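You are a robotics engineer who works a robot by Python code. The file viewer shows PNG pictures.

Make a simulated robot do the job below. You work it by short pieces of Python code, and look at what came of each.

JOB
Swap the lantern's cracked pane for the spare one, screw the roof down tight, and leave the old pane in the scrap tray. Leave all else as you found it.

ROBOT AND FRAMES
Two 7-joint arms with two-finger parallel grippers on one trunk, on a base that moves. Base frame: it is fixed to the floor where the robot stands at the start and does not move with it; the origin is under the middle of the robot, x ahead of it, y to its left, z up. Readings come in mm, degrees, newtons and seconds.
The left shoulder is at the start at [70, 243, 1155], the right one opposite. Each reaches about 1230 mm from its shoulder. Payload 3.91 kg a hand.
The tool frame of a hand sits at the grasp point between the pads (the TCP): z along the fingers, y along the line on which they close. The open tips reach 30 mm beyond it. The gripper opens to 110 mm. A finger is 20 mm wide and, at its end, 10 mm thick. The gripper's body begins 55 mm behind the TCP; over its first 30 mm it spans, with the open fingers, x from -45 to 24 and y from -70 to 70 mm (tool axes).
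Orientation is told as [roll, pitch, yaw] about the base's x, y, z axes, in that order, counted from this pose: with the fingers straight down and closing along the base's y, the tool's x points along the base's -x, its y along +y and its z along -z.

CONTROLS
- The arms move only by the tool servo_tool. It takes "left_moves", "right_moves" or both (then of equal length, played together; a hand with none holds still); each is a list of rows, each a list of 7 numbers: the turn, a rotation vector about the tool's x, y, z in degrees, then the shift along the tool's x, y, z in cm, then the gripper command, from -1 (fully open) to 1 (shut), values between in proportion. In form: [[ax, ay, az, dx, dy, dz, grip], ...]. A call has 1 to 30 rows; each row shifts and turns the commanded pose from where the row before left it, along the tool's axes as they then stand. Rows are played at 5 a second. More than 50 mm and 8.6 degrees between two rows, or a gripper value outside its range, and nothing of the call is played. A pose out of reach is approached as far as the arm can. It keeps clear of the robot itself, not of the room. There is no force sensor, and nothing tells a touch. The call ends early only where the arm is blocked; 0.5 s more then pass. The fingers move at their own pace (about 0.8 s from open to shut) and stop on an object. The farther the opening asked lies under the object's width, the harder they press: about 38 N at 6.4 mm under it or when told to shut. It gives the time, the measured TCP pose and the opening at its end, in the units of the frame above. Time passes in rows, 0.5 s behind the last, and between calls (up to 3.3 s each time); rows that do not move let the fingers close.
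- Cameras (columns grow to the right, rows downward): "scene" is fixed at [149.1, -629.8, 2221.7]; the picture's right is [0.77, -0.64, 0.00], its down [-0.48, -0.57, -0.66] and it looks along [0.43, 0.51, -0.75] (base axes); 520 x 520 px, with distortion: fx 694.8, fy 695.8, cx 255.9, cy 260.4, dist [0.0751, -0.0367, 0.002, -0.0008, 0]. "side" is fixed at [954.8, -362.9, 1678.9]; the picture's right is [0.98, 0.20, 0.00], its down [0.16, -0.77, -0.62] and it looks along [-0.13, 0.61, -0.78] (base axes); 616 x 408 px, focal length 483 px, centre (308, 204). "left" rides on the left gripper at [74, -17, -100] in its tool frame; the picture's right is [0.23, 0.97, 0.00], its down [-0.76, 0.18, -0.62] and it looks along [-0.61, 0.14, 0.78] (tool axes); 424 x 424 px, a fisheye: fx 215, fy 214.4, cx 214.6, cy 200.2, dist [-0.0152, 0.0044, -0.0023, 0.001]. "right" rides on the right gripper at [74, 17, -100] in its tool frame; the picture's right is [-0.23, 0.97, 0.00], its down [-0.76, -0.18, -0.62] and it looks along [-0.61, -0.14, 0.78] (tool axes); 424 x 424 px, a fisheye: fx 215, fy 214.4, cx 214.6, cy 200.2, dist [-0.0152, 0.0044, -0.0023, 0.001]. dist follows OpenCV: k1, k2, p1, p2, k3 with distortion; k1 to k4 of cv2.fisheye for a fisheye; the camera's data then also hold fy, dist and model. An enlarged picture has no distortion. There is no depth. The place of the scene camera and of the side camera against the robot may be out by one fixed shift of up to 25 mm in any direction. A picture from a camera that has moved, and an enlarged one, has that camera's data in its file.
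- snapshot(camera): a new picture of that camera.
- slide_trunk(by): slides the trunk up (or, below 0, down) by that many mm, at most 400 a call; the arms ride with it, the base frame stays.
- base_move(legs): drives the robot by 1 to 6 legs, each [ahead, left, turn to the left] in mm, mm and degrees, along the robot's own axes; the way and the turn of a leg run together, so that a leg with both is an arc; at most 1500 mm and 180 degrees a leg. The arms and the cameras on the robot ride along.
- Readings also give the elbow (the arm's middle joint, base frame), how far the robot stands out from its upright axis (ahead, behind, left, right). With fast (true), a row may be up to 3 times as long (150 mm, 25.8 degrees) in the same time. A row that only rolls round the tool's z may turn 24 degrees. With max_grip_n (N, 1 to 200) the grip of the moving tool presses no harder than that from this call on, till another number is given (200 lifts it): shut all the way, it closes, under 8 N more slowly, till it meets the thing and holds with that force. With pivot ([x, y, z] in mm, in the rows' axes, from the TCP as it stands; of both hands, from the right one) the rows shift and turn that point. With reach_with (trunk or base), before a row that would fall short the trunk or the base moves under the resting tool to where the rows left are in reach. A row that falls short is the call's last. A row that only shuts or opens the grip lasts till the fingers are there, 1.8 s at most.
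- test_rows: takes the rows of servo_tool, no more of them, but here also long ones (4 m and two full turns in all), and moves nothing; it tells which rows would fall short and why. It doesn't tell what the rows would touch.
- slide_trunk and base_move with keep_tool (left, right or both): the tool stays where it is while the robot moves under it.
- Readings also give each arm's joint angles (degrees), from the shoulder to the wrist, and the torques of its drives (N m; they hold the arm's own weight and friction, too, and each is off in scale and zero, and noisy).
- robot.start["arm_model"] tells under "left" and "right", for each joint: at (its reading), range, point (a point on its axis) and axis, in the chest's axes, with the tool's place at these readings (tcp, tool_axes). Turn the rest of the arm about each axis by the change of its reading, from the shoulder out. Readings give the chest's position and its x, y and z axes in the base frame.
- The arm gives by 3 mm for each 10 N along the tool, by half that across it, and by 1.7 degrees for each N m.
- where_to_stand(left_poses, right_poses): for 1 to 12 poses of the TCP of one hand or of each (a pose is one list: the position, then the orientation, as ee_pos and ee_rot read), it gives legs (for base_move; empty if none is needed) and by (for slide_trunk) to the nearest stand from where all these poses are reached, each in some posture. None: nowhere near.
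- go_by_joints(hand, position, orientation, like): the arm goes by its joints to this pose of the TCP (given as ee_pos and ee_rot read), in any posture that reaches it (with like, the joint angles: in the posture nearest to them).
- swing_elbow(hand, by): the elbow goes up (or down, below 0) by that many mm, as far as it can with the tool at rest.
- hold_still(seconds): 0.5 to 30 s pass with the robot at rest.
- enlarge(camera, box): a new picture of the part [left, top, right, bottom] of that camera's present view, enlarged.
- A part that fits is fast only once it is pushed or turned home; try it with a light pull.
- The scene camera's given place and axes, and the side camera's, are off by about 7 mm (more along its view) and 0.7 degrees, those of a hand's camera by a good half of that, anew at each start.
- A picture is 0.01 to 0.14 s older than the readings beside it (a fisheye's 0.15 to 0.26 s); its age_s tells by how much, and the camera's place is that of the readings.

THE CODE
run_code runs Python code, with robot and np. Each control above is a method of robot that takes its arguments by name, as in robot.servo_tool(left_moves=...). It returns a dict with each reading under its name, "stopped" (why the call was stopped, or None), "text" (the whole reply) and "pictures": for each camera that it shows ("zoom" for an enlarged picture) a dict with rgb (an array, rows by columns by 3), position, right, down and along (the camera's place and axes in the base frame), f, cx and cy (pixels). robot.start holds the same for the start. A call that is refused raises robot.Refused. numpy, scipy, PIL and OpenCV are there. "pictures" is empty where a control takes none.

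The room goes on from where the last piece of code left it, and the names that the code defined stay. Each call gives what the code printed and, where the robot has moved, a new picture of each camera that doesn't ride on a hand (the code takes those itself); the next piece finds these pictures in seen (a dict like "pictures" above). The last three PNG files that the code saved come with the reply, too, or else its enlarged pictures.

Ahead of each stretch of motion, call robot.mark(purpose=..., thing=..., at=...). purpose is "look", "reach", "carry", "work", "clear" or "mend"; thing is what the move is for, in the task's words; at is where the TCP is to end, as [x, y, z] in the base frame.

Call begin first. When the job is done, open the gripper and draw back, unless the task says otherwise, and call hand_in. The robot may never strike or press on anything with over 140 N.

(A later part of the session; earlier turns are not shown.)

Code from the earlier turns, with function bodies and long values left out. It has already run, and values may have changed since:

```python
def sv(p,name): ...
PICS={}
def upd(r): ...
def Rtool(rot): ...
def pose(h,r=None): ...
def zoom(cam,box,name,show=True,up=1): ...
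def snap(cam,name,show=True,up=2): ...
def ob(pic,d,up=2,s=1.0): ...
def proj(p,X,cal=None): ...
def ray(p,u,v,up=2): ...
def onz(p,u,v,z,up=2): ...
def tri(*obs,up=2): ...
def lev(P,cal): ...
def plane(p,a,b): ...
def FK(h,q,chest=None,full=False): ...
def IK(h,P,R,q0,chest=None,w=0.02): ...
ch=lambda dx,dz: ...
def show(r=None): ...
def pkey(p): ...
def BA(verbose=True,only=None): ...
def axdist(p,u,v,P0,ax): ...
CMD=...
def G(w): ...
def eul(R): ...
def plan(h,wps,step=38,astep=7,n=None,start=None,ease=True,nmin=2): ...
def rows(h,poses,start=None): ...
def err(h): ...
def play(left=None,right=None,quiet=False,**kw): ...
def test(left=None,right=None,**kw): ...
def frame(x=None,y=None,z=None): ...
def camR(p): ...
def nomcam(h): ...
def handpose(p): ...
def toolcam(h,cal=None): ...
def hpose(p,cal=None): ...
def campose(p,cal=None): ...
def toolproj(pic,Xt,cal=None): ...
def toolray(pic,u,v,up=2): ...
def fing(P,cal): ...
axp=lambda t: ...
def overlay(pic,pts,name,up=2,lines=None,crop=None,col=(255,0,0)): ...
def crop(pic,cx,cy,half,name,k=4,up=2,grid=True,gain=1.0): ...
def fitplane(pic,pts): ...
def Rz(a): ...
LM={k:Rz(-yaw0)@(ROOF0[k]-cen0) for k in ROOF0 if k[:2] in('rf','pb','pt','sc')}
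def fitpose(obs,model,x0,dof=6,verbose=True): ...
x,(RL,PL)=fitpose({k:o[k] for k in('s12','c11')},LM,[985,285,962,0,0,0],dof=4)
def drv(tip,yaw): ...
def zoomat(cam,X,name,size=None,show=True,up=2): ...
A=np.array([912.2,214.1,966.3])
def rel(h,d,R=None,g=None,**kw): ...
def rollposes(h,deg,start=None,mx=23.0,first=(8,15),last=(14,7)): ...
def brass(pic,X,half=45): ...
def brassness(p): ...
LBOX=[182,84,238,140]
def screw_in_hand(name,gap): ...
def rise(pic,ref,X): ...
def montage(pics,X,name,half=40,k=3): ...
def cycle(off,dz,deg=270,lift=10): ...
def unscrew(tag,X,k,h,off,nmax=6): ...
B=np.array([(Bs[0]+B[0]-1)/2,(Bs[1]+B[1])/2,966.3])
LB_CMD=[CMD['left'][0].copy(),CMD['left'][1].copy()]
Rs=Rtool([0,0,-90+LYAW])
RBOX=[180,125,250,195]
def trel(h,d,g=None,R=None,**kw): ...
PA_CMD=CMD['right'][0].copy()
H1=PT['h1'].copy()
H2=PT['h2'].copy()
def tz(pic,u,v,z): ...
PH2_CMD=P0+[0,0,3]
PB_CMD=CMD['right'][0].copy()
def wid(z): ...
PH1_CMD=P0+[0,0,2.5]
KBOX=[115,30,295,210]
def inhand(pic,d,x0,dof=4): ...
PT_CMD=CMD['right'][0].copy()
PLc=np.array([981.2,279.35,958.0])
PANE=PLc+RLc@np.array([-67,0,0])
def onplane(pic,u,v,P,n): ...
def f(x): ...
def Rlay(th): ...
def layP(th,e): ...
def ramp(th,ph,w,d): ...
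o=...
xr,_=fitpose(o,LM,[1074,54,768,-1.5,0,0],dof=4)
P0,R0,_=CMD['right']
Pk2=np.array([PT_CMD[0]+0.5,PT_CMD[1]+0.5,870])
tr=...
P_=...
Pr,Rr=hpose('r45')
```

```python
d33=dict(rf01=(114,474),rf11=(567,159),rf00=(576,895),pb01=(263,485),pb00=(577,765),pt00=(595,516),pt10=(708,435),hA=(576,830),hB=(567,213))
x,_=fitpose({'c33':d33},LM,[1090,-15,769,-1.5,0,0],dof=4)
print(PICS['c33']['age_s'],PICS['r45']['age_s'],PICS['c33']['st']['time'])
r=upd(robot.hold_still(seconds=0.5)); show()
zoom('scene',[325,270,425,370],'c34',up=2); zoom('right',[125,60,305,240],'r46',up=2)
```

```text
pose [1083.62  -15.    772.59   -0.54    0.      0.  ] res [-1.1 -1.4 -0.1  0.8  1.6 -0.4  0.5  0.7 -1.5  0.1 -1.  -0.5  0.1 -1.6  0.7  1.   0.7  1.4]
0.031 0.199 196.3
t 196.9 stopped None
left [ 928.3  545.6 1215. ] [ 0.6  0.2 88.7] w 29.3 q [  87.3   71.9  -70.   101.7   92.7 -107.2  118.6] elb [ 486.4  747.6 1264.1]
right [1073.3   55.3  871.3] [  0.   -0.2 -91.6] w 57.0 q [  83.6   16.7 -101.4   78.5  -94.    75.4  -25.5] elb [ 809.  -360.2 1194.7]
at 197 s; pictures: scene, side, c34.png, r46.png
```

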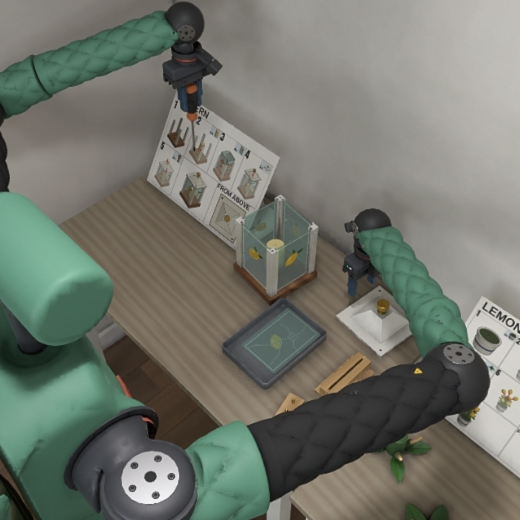

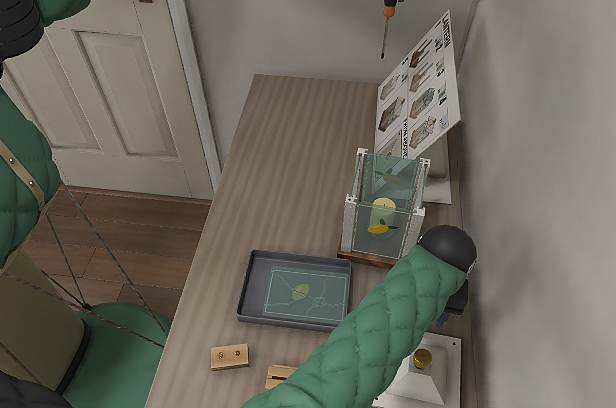

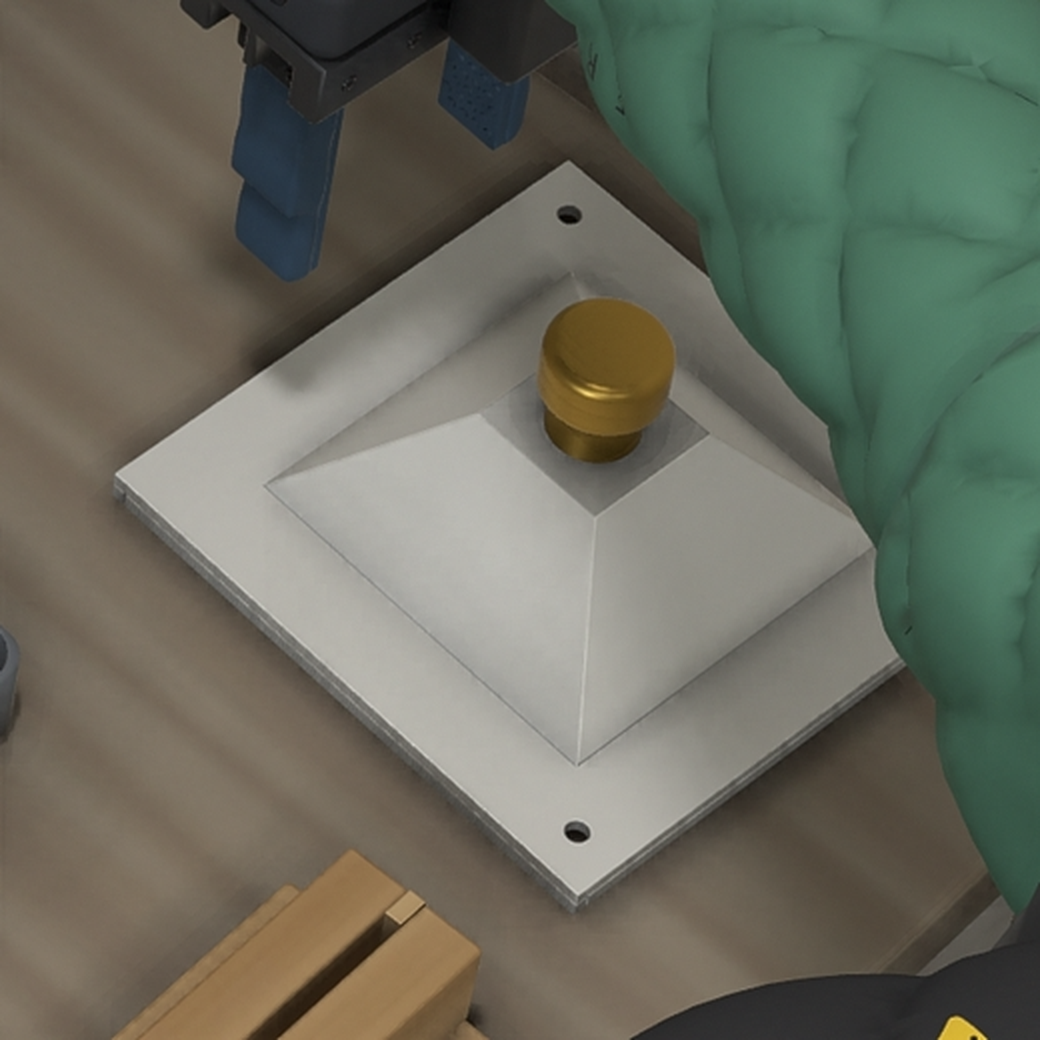

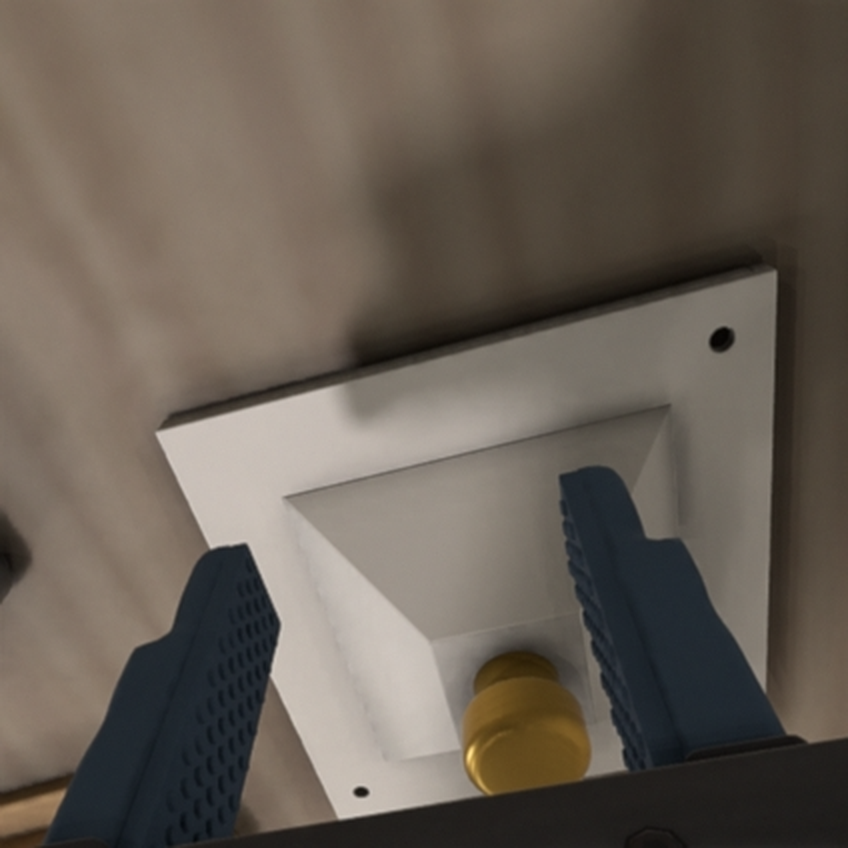

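```python
d46=dict(rf01=(156,432),rf11=(778,270),pb01=(284,497),pb11=(670,404),pt01=(431,641),hB=(722,339),hA=(361,792))
x,(R_,P_)=fitpose({'r46':d46},LM,[1084,-15,769,-1.0,0,0],dof=4)
Pr,Rr=hpose('r46'); c=Rr.T@(P_-Pr); print(c, x[3]-eul(Rr)[2]-90)
dyaw=x[3]-eul(Rr)[2]-90
Rk2=Rz(dyaw)@CMD['right'][1]
tgt=CMD['right'][0]+(P_-Pr)*[1,1,0]
robot.mark(purpose='mend',thing='roof',at=[P_[0],P_[1],838])
tr=plan('right',[(tgt+[0,18,3],Rk2,None),(tgt+[0,0,-8],None,None)],step=22)
r=play(right=tr+[tr[-1]])
zoom('right',KBOX,'r47',up=2)
```

```text
pose [1085.25  -13.61  768.17   -0.56    0.      0.  ] res [ 0.2 -0.7 -0.6 -0.  -0.5  0.2  0.5  0.3 -0.5  1.3  0.4 -0.2  0.8 -1.1]
[-67.19  13.57 103.78] 1.016961191323702
t 198.5 right [1084.1  -13.8  863.9] [  0.   -0.1 -90.3] w 57.0 err [-3.11 -1.41  1.9 ] [-0.1   0.    0.15] 
   q [  83.3   22.  -101.6   80.   -94.3   74.8  -30.4] tq [50.34  0.59 22.51 -0.79 -0.31 -0.39  0.22] elb [ 796.3 -411.6 1192.9]
at 198 s; pictures: scene, side, r47.png
```

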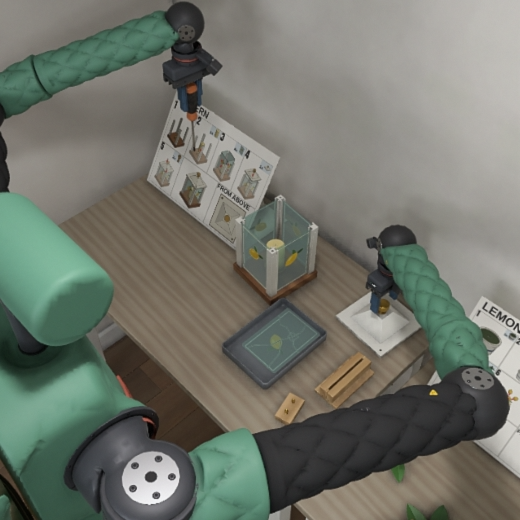

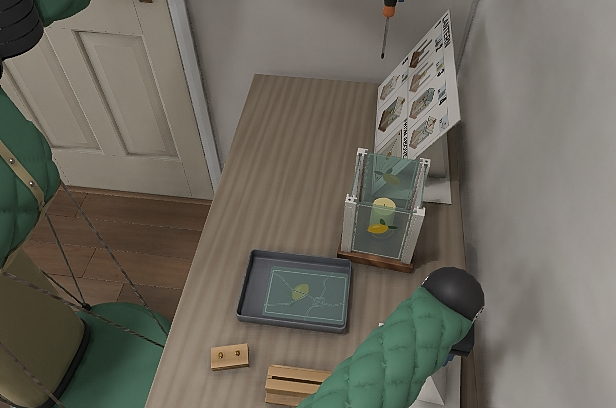

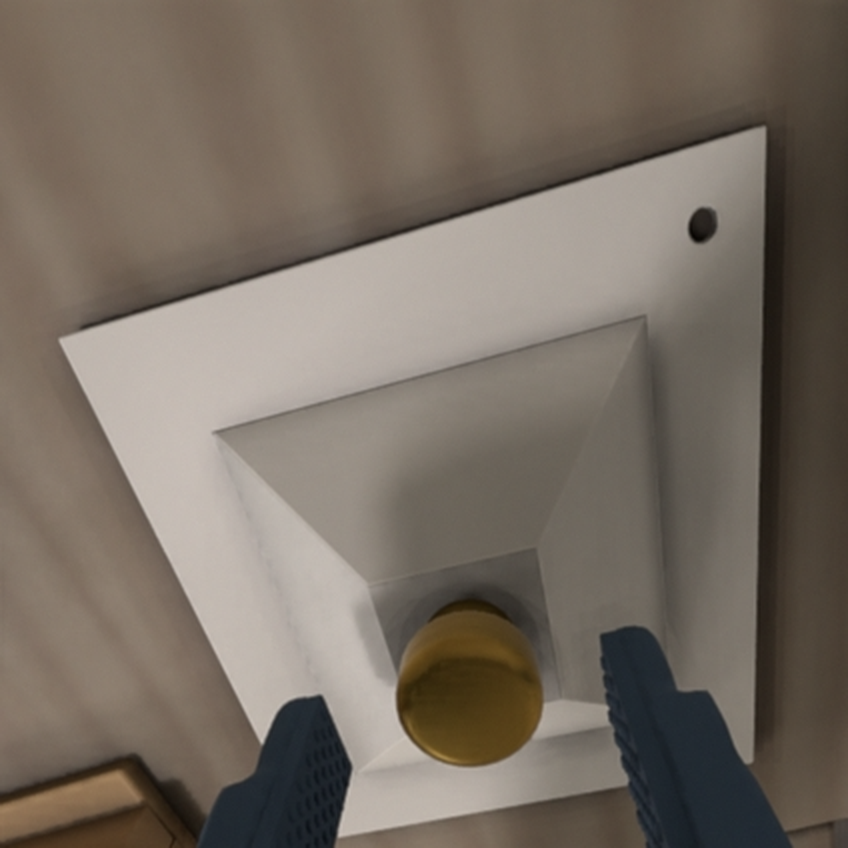

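```python
c,x=inhand('r47',dict(rf01=(59,339),rf11=(767,125),pb01=(213,432),pb11=(647,316),pt01=(368,584),pt11=(538,547),pt10=(562,699),hB=(703,225),rf10=(752,762)),[1085,-14,768,-0.5,0,0])
tr=trel('right',[c[0],c[1],c[2]-70.0],g=G(44),n=3); tr+=[(tr[-1][0],tr[-1][1],1.0)]
r=play(right=tr)
zoom('right',KBOX,'r48',up=2)
```

```text
pose [1085.24  -13.95  768.27   -0.5     0.      0.  ] res [-0.3 -1.7 -0.2  0.3  1.   0.6 -1.3  0.2  1.2  1.5 -2.1  0.1  0.  -0.9  0.7 -0.5  1.2  0.3]
in tool [ 0.3   0.54 95.21] yaw rel -0.24686535170029344 hand [1084.79  -13.93  863.48]
t 200.2 right [1086.2  -15.   837.7] [  0.1   0.  -90.3] w 30.9 err [-1.56 -2.91  0.91] [-0.   -0.1   0.15] 
   q [  82.    21.5 -102.6   78.6  -94.9   72.8  -30.9] tq [51.98  0.58 22.05 -0.48 -0.34 -0.41  0.05] elb [ 793.5 -405.2 1184. ]
at 200 s; pictures: scene, side, r48.png
```

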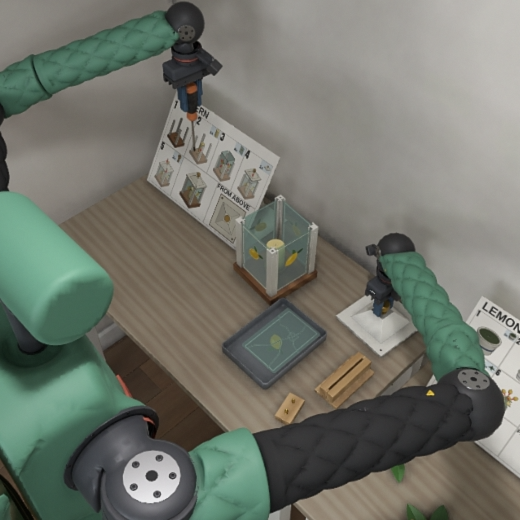

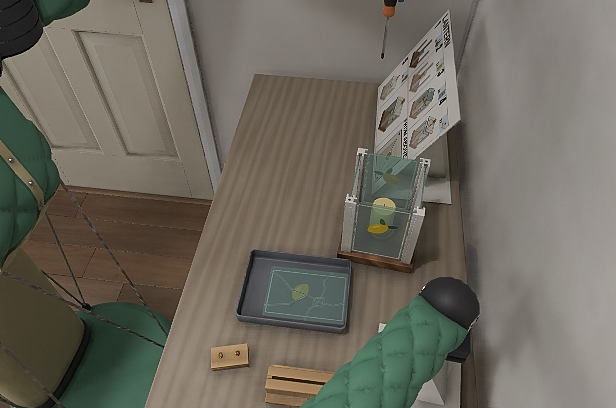

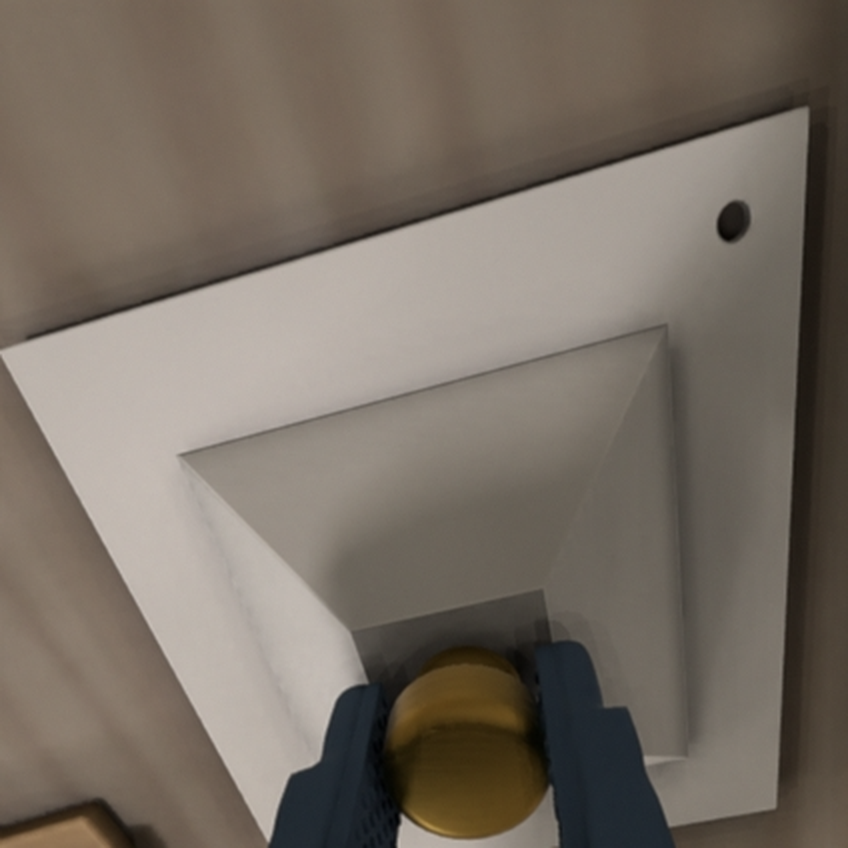

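```python
c,x=inhand('r48',dict(rf01=(0,350),rf11=(809,106),pb01=(178,455),pb11=(668,324),pt01=(351,631),pt11=(542,589),pb10=(687,757),hB=(733,220),rf10=(777,808)),[1085,-14,768,-0.5,0,0])
c0_,x0_=inhand('r32',dict(rf01=(4,358),rf11=(806,112),pb01=(181,460),pb11=(665,329),pt01=(353,634),pt11=(542,593),pb10=(686,758),hB=(731,226),rf10=(777,806)),[*PL,-1.5,0,0])
Ph=PLc*[1,1,0]+[0,0,961.7+7.5+c[2]]-Rs@np.r_[c[:2],0]+[2.0,1.8,-1.0]; print(Ph)
robot.mark(purpose='carry',thing='roof',at=[PLc[0],PLc[1],1032])
tr=plan('right',[(CMD['right'][0]+[-2,3,60],None,None),([1055,75,1040],None,None),([1005,215,1062],Rs,None),(Ph+[0,-3,12],None,None),(Ph,None,None)],step=32)
r=play(right=tr+[tr[-1]])
zoom('scene',[228,185,328,285],'c35',up=2); zoom('right',KBOX,'r49',up=2); zoom('side',[345,150,448,218+20],'s35',up=2)
```

```text
pose [1086.43  -15.05  767.93   -0.47    0.      0.  ] res [-1.1 -0.4  0.4 -0.6  0.4  0.8 -1.9  1.2  1.1 -0.1 -0.2 -0.5  0.7 -1.5  1.1  0.6 -0.7  0.1]
in tool [ 0.38 -0.07 70.  ] yaw rel -0.2134201264363611 hand [1086.41  -15.36  837.92]
pose [981.3  278.81 962.65  -1.42   0.     0.  ] res [-0.5 -0.9 -0.3 -0.1  0.2  1.1 -0.6  0.8  0.7  0.4 -0.5 -1.   1.7 -2.1  0.4  0.1 -0.7  1.8]
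in tool [-0.62 -0.11 70.86] yaw rel 0.019346134205221688 hand [ 981.42  279.63 1033.51]
[ 983.26  280.77 1038.2 ]
t 205.0 right [ 980.   278.8 1040.3] [  0.1   0.  -91.5] w 30.9 err [-3.26 -1.97  2.1 ] [-0.   -0.1  -0.04] 
   q [ 92.4   0.  -96.   78.  -87.   84.2 -10.8] tq [50.23  1.43 23.85 -1.65 -0.24 -0.3   0.11] elb [ 822.3 -205.6 1284.2]
at 205 s; pictures: scene, side, c35.png, r49.png, s35.png
```

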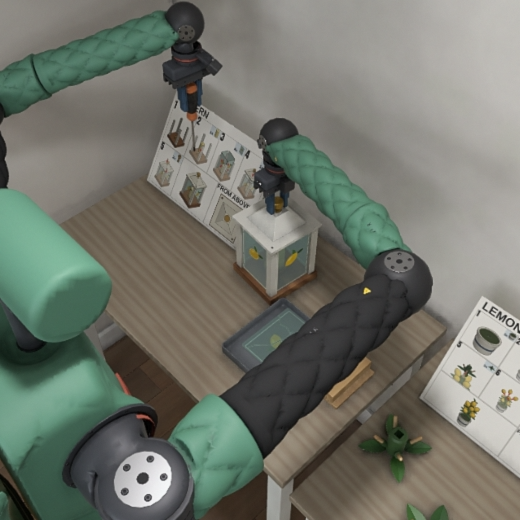

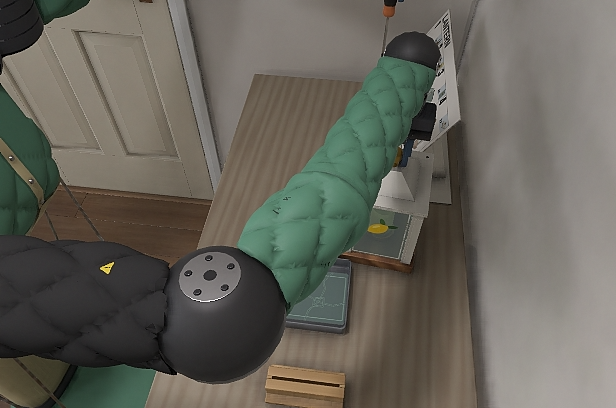

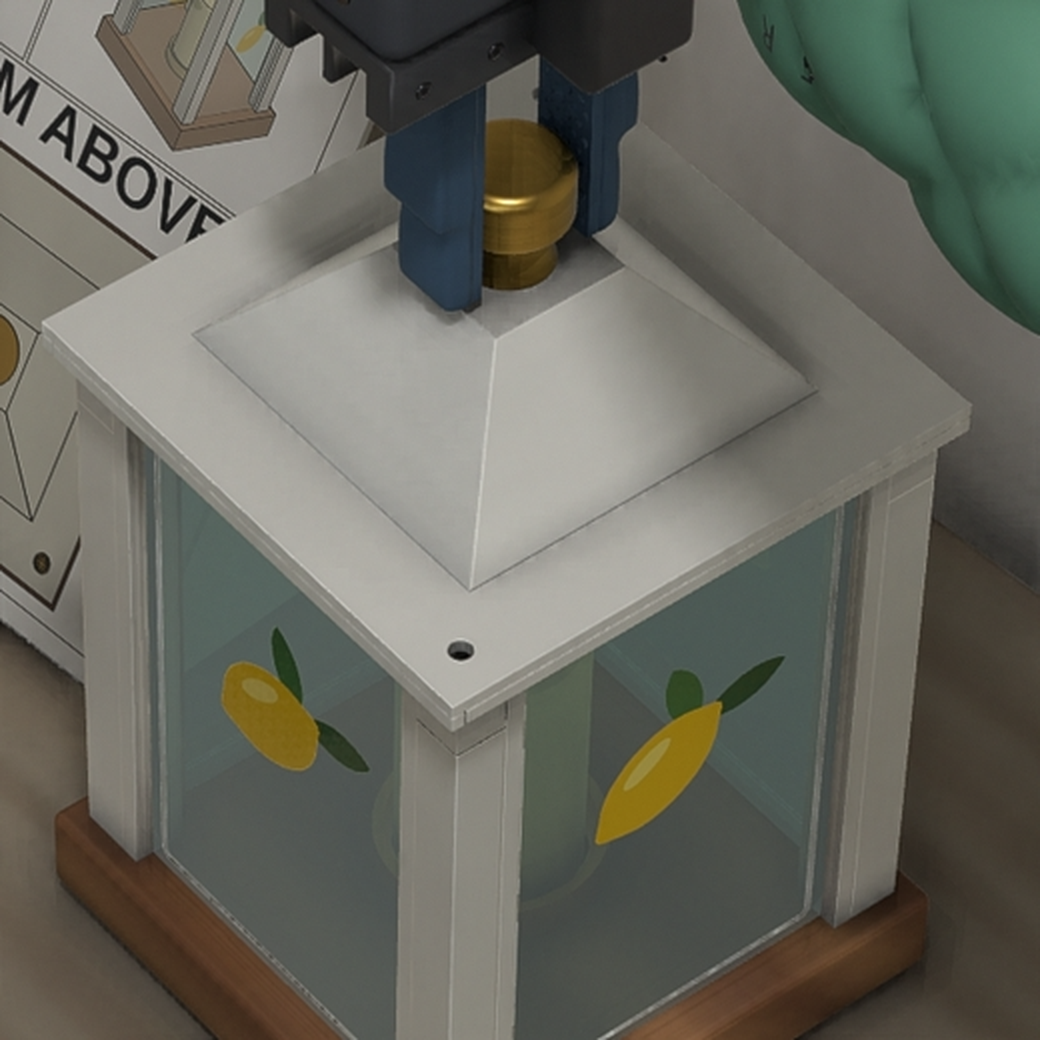

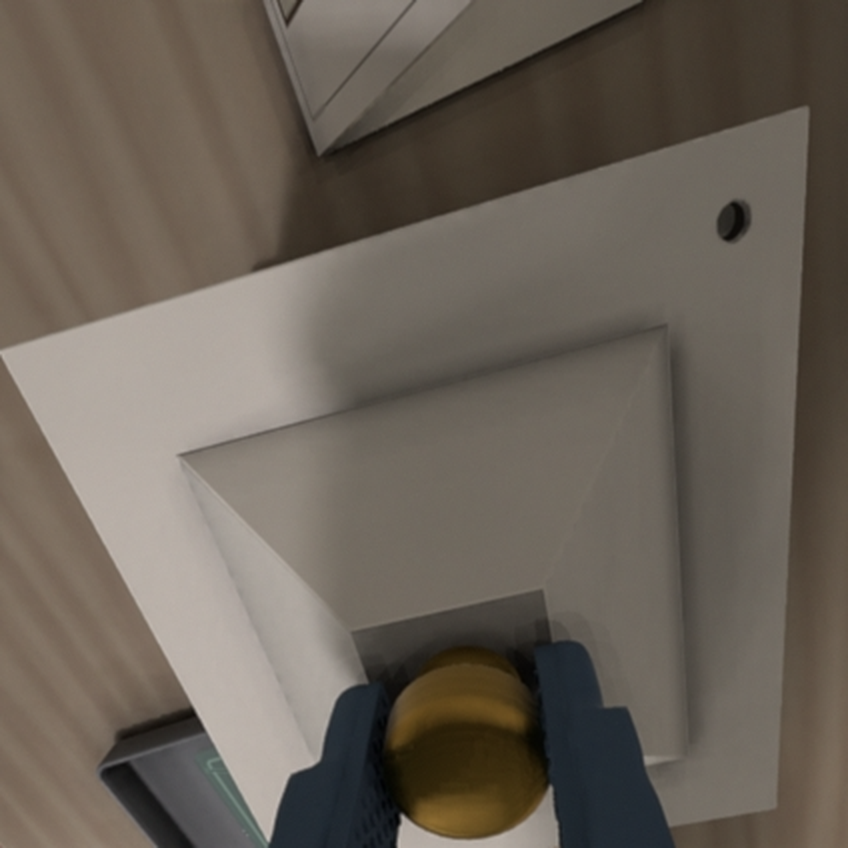

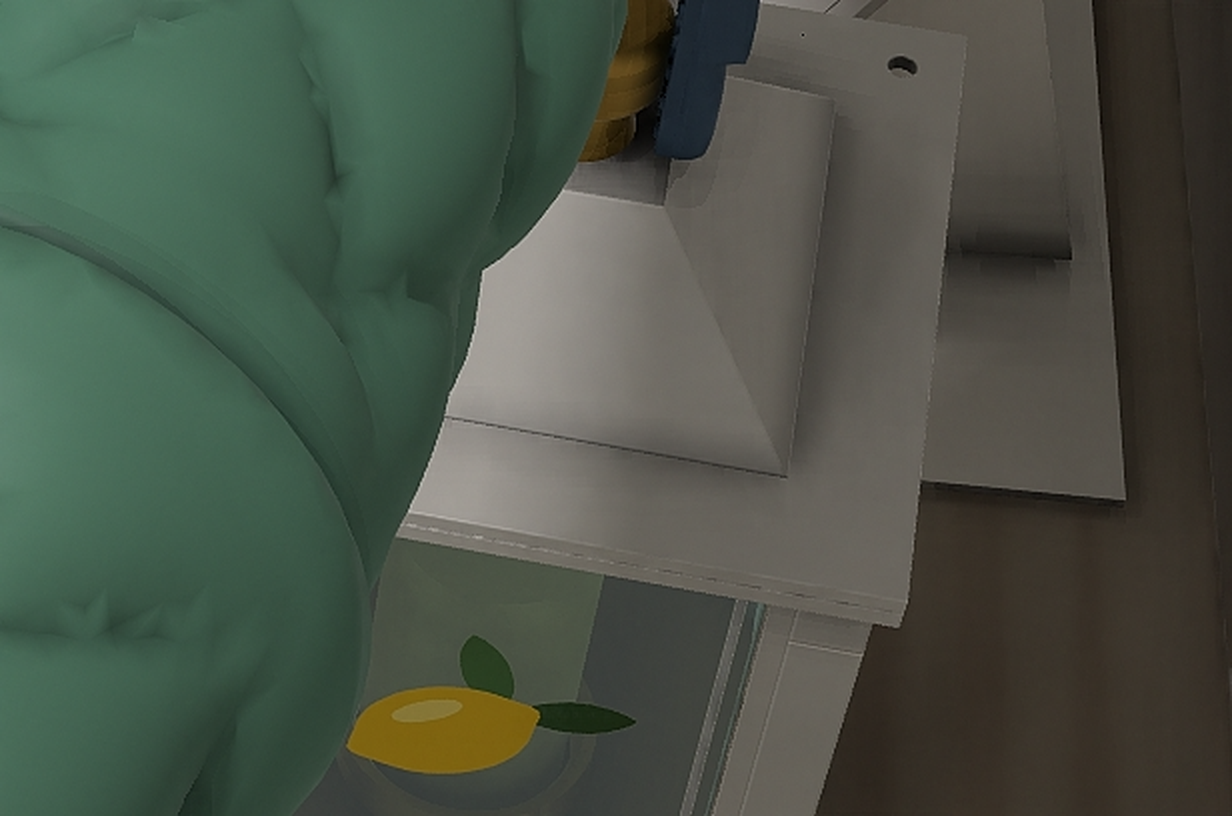

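```python
REF=dict(c17=dict(rf01=(47,346),rf00=(457,731),pb01=(196,358),pb00=(475,613),pb10=(820,412),pt00=(499,364),pt10=(625,289),hA=(464,673)),s12=dict(rf11=(995,171),rf10=(938,724),pb11=(868,235),pb10=(823,602),pt10=(703,342)))
xref,_=fitpose(REF,LM,[*PL,-1.5,0,0],dof=4)
NOW=dict(c35=dict(rf01=(43,322),rf00=(453,708),pb01=(192,335),pb00=(471,590),pb10=(817,389),pt00=(496,340),pt10=(623,266),hA=(460,650)),s35=dict(rf11=(967,36),rf10=(908,601),pb11=(833,100),pb10=(787,476),pt10=(665,206)))
xn,_=fitpose(NOW,LM,[*PL,-1.5,0,0],dof=4)
print(xn-xref)
print('hole B',onz('s35',902,66,xn[2]),'hole A',onz('c35',460,650,xn[2]))
```

```text
pose [982.51 280.6  959.9   -1.43   0.     0.  ] res [-0.5 -0.6  0.4 -1.8  1.2  0.9 -1.3 -0.1 -2.2  1.1 -0.4 -1.3  1.5  1.6  1.5 -0.9 -0.2  1.2  1.9 -0.6 -0.6  1.1 -0.8  0.1 -0.9 -1. ]
pose [980.46 279.66 969.85  -1.53   0.     0.  ] res [-1.6 -0.3  0.2 -1.1  0.9  0.4 -1.   0.4 -0.5  1.6 -0.7 -1.   1.2  0.9  1.6 -0.3 -0.5 -0.8  0.3 -0.4  1.8  0.5  0.2 -0.1 -1.5  0.3]
[-2.05 -0.94  9.95 -0.1   0.    0.  ]
hole B [1049.09  345.06  969.85] hole A [911.34 214.63 969.85]
at 205 s; pictures: none, as the robot has not moved
```

```python
P0=CMD['right'][0].copy()
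tr=plan('right',[(P0+[1.2,-0.3,-2.5],None,None),(P0+[1.2,-0.3,-11],None,None)],n=5)
r=play(right=tr+[tr[-1]])
zoom('scene',[228,185,328,285],'c36',up=2); zoom('right',[250,45,290,85],'r50',up=2); zoom('side',[345,150,448,218+20],'s36',up=2)
```

```text
t 206.3 right [ 981.5  277.7 1031.1] [  0.1   0.1 -91.4] w 30.9 err [-2.96 -2.77  3.9 ] [ 0.1  -0.1   0.06] 
   q [ 91.8   0.  -96.4  77.6 -87.4  83.8 -11.1] tq [47.29 -0.26 19.07 -1.29 -0.27 -0.41  0.05] elb [ 824.4 -202.9 1278.7]
at 206 s; pictures: scene, side, c36.png, r50.png, s36.png
```

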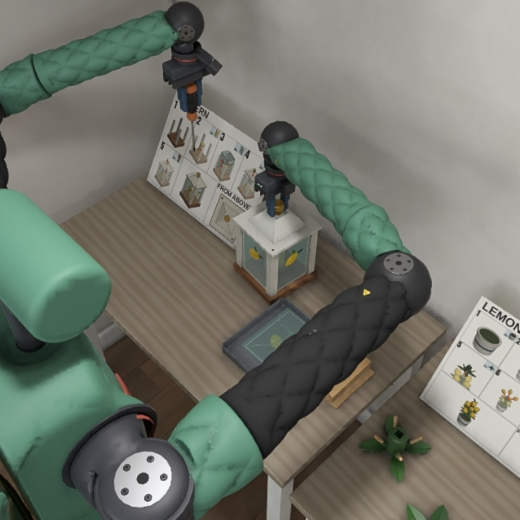

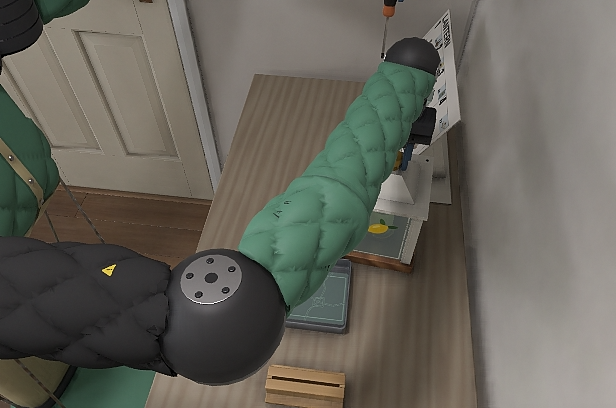

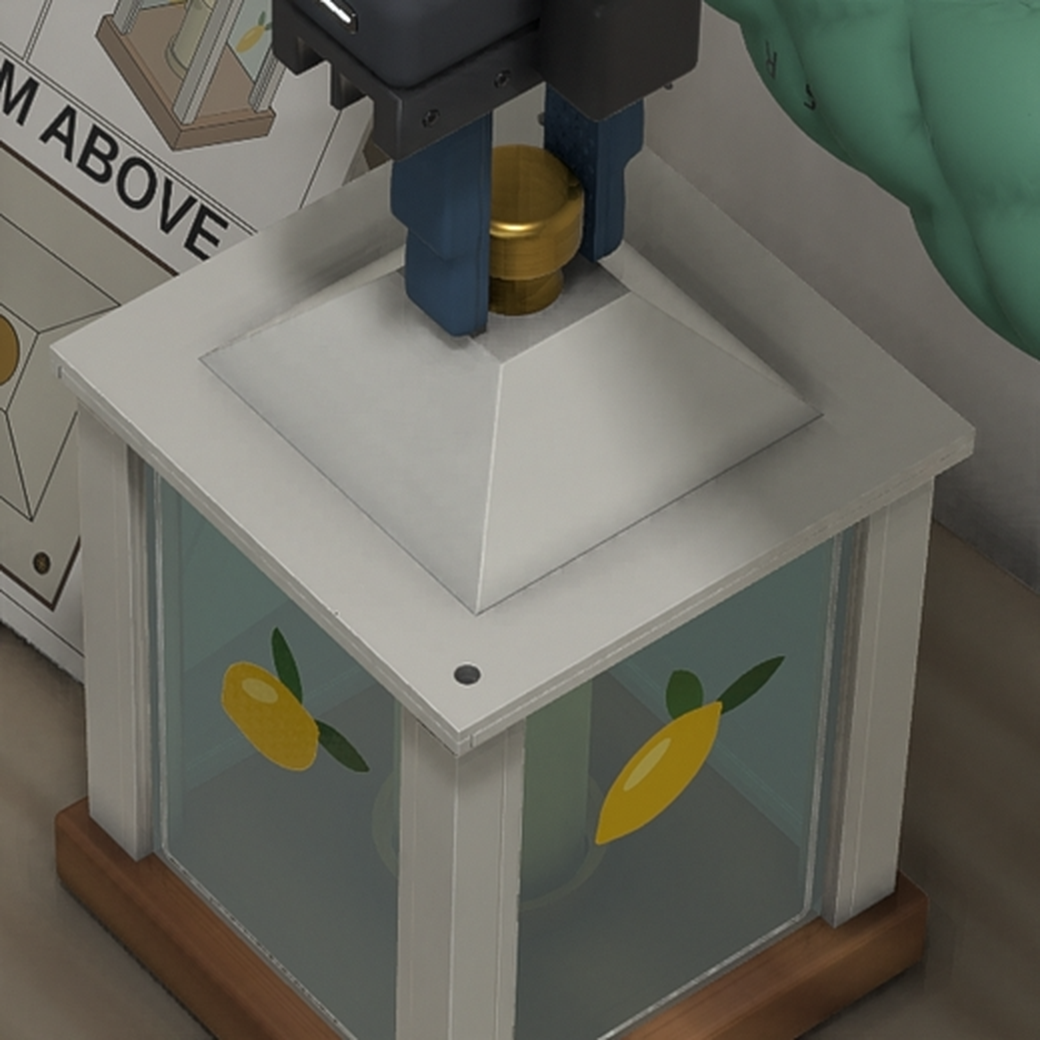

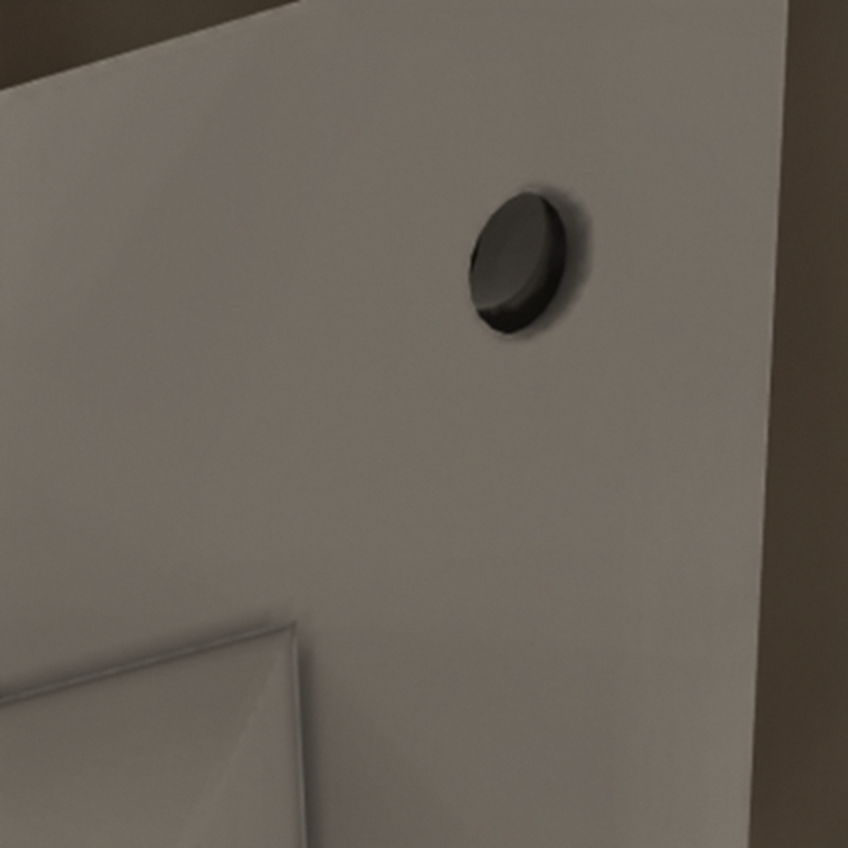

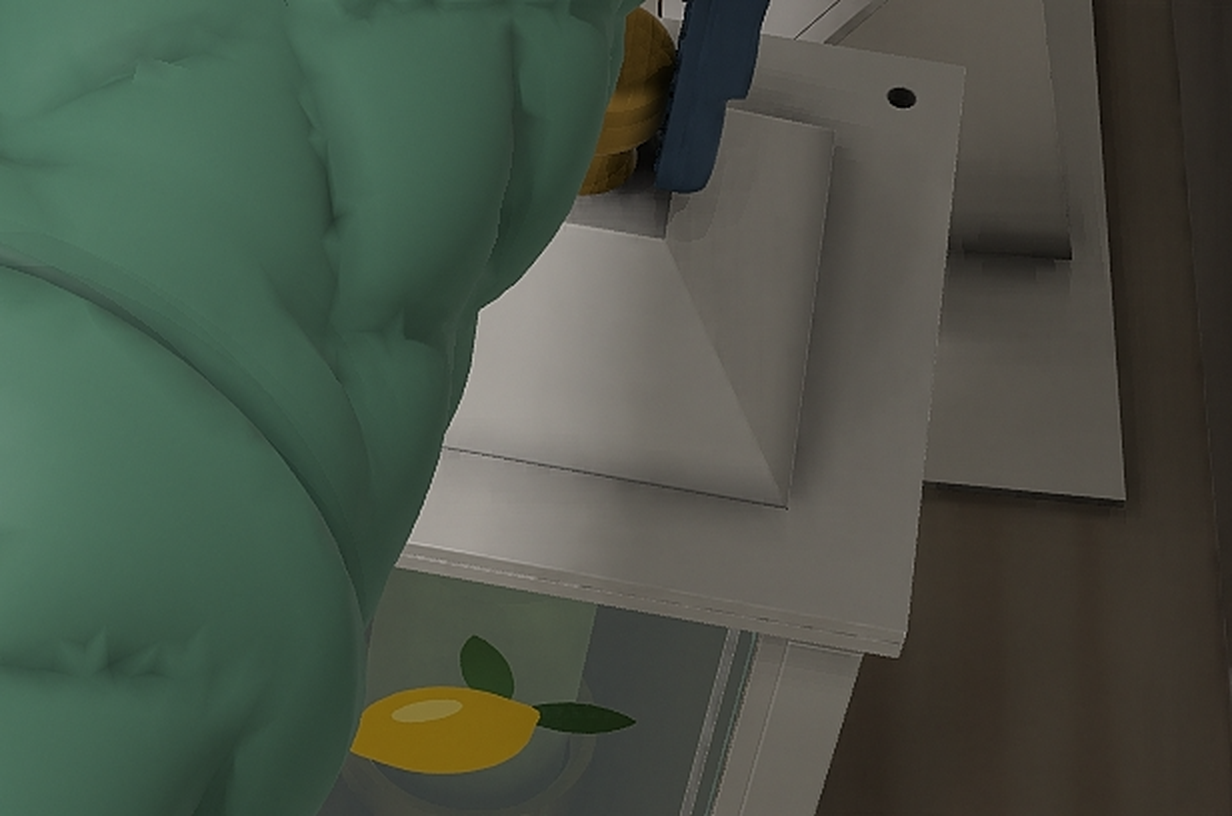

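```python
def blob(pic,u,v,r=20):
    a=PICS[pic]['rgb'].astype(float).mean(2); u0,v0=int(u/2),int(v/2); h=r//2
    s=a[v0-h:v0+h+1,u0-h:u0+h+1]; bg=np.median(np.r_[s[0],s[-1],s[:,0],s[:,-1]]); 
    lo=np.percentile(s,12); m=np.clip((bg*0.85-s)/(bg*0.85-max(lo,bg*0.6)),0,1); ys,xs=np.mgrid[v0-h:v0+h+1,u0-h:u0+h+1]
    return ((m*xs).sum()/m.sum()+.5)*2-.5,((m*ys).sum()/m.sum()+.5)*2-.5
pa=blob('c32',463,684,16); pb=blob('s33',1096,282,22)
for nm,pic,uv in(('A now','c36',(467,674)),('A old','c17',(464,673))):
    q=blob(pic,*uv,18); print(nm,q,onz(pic,*q,961.9)-onz('c32',*pa,958))
q=blob('s36',902,98,20); print('B now',q,onz('s36',*q,961.9)-onz('s33',*pb,958))
NOW=dict(c36=dict(rf01=(51,347),rf00=(460,732),pb01=(199,359),pb00=(478,614),pb10=(823,414),pt00=(502,365),pt10=(629,291),hA=(467,674)),s36=dict(rf11=(966,67),rf10=(907,632),pb11=(833,131),pb10=(787,508),pt10=(665,238)))
xn,_=fitpose(NOW,LM,[*PL,-1.5,0,0],dof=4); print(xn-xref)
for k in('rf11','rf10','pb11','pb10'): print(k,onz('s36',*NOW['s36'][k],961.9)-onz('s12',*REF['s12'][k],961.9))
for k in('rf01','rf00','pb01','pb00','pb10'): print(k,onz('c36',*NOW['c36'][k],961.9)-onz('c17',*REF['c17'][k],961.9))
```

```text
A now (np.float64(466.7220543363455), np.float64(674.4002904588663)) [ 0.54 -0.99  3.9 ]
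A old (np.float64(464.42252965581724), np.float64(673.4126395138201)) [ 0.33 -0.42  3.9 ]
B now (np.float64(901.186040857491), np.float64(97.41639402325623)) [ 0.65 -0.99  3.9 ]
pose [981.89 278.62 961.43  -1.52   0.     0.  ] res [-1.6 -1.   0.2 -1.1  1.4  0.7 -1.3  0.5 -1.3  0.8 -0.  -1.1  1.2  0.9  1.5 -0.3 -0.9 -0.5  0.3 -0.3  1.3  0.8 -0.  -0.9 -0.9  1.3]
[-0.63 -1.98  1.53 -0.1   0.    0.  ]
rf11 [-0.1  -1.06  0.  ]
rf10 [-0.23 -0.74  0.  ]
pb11 [-0.76 -0.73  0.  ]
pb10 [-0.68 -1.07  0.  ]
rf01 [ 0.54 -0.89  0.  ]
rf00 [ 0.34 -0.68  0.  ]
pb01 [ 0.35 -0.73  0.  ]
pb00 [ 0.34 -0.69  0.  ]
pb10 [ 0.11 -0.96  0.  ]
at 206 s; pictures: none, as the robot has not moved
```

```python
robot.mark(purpose='work',thing='roof',at=[PLc[0],PLc[1],1032])
r=play(right=rel('right',[-0.4,1.0,1.5],n=2))
zoom('scene',[228,185,328,285],'c37',up=2); zoom('side',[345,150,448,218+20],'s37',show=False)
q=blob('c37',465,673,18); print('A now',q,onz('c37',*q,961.9)-onz('c32',*pa,958))
q=blob('s37',901,95,20); print('B now',q,onz('s37',*q,961.9)-onz('s33',*pb,958))
```

```text
t 206.8 right [ 981.7  277.9 1031.1] [  0.1   0.  -91.4] w 30.9 err [-2.36 -3.57  2.4 ] [-0.   -0.1   0.06] 
   q [ 91.8  -0.1 -96.4  77.5 -87.4  83.8 -11.2] tq [48.83 -1.11 20.6  -2.72 -0.16 -0.62 -0.01] elb [ 824.4 -202.9 1278.7]
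A now (np.float64(467.30697357081294), np.float64(673.72678827923)) [ 0.79 -0.92  3.9 ]
B now (np.float64(902.2996704556309), np.float64(97.34426640557835)) [ 0.89 -0.92  3.9 ]
at 207 s; pictures: scene, side, c37.png
```

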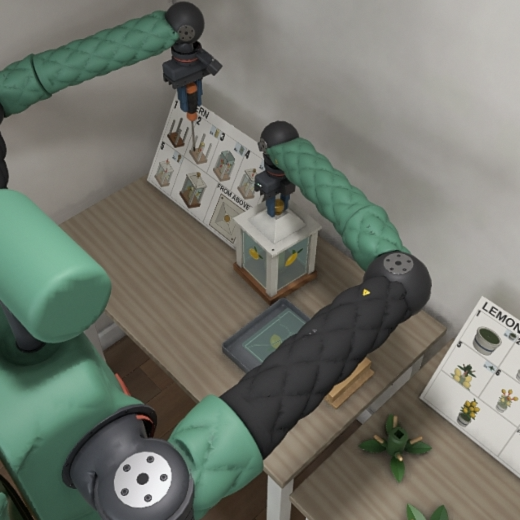

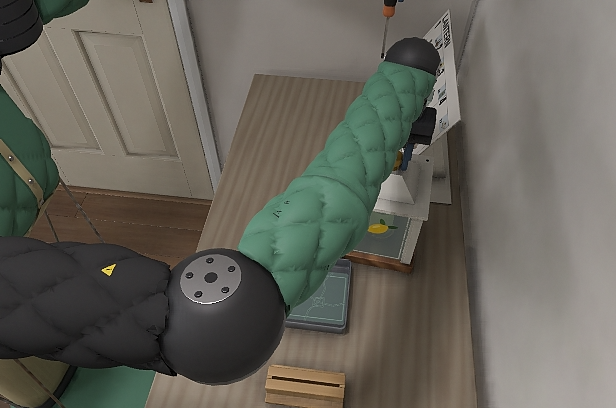

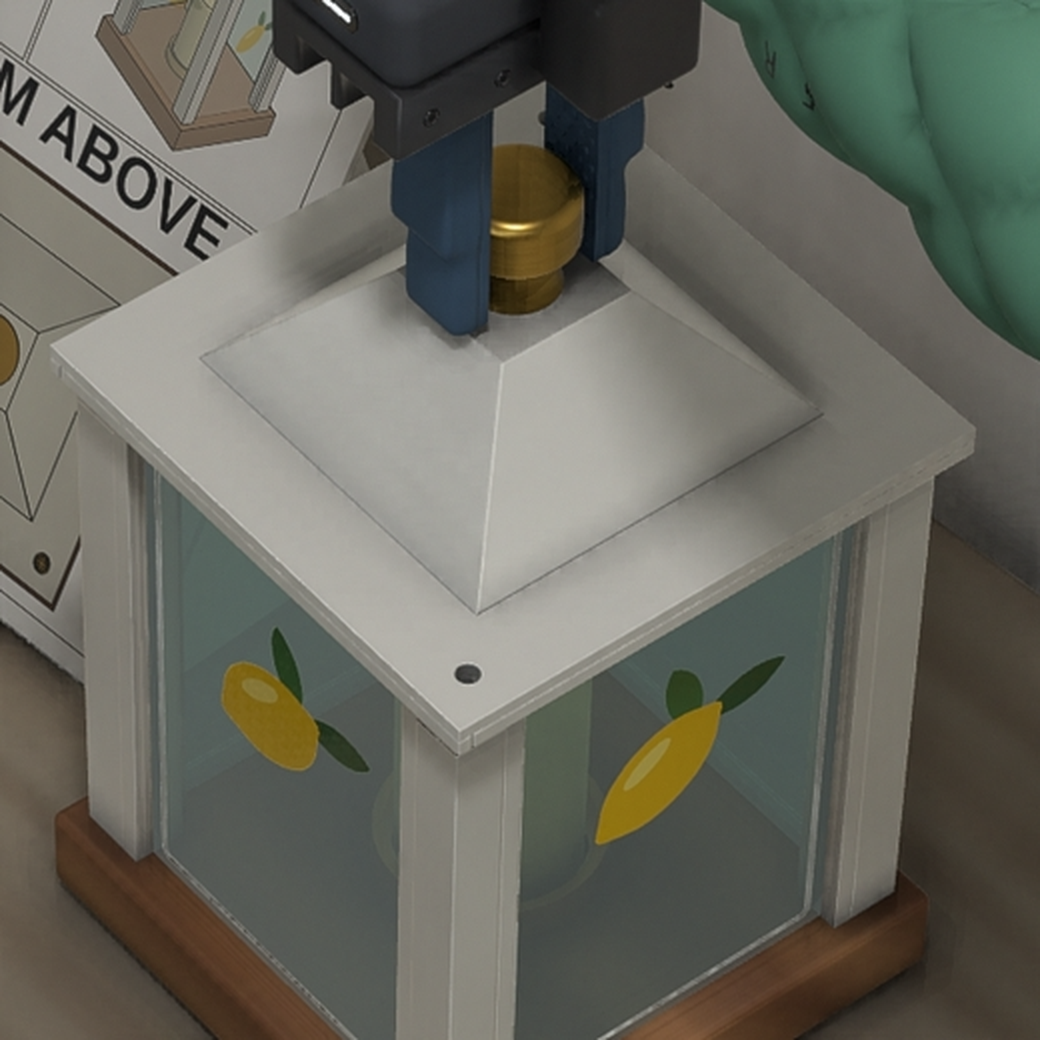

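```python
import inspect
show()
print(CMD)
```

```text
t 206.8 stopped None
left [ 927.8  544.4 1214. ] [ 0.6  0.1 88.7] w 29.3 q [  87.1   71.9  -70.1  101.8   92.5 -106.9  118.8] elb [ 485.9  747.5 1270.5]
right [ 981.7  277.9 1031.1] [  0.1   0.  -91.4] w 30.9 q [ 91.8  -0.1 -96.4  77.5 -87.4  83.8 -11.2] elb [ 824.4 -202.9 1278.7]
{'left': [array([ 930.,  545., 1215.]), array([[-0.03, -1.  ,  0.  ],
       [-1.  ,  0.03,  0.  ],
       [ 0.  ,  0.  , -1.  ]]), 1.0], 'right': [array([ 984.06,  281.47, 1028.7 ]), array([[ 0.03,  1.  ,  0.  ],
       [ 1.  , -0.03,  0.  ],
       [ 0.  ,  0.  , -1.  ]]), np.float64(1.0)]}
at 207 s; pictures: none, as the robot has not moved
```

```python
def holes(tag):
    zoom('scene',[228,185,328,285],'c'+tag,up=2); q=blob('c'+tag,465,673,18); a=onz('c'+tag,*q,961.9)-onz('c32',*pa,958)
    zoom('side',[345,150,448,238],'s'+tag,up=2); q2=blob('s'+tag,901,95,20); b_=onz('s'+tag,*q2,961.9)-onz('s33',*pb,958)
    print('A',a,'B',b_, onz('c'+tag,*q,961.9), onz('s'+tag,*q2,961.9)); return a,b_
holes('X1')
print(A,B,H1,H2,PH1_CMD,PH2_CMD,PA_CMD,PB_CMD,LB_CMD,RBOX,LBOX,KBOX)
```

```text
A [ 0.79 -0.92  3.9 ] B [ 0.89 -0.92  3.9 ] [912.63 213.27 961.9 ] [1050.72  343.59  961.9 ]
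[912.2 214.1 966.3] [1049.87  344.22  966.3 ] [720.59 -66.76 776.76] [750.68 -55.95 776.77] [720.11 -65.43 811.03] [750.12 -54.69 810.8 ] [912.11 214.6  992.1 ] [1049.71  344.33  991.9 ] [array([1051.09,  343.87, 1140.2 ]), array([[-0.03, -1.  ,  0.  ],
       [-1.  ,  0.03,  0.  ],
       [ 0.  ,  0.  , -1.  ]])] [180, 125, 250, 195] [182, 84, 238, 140] [115, 30, 295, 210]
at 207 s; pictures: cX1.png, sX1.png
```

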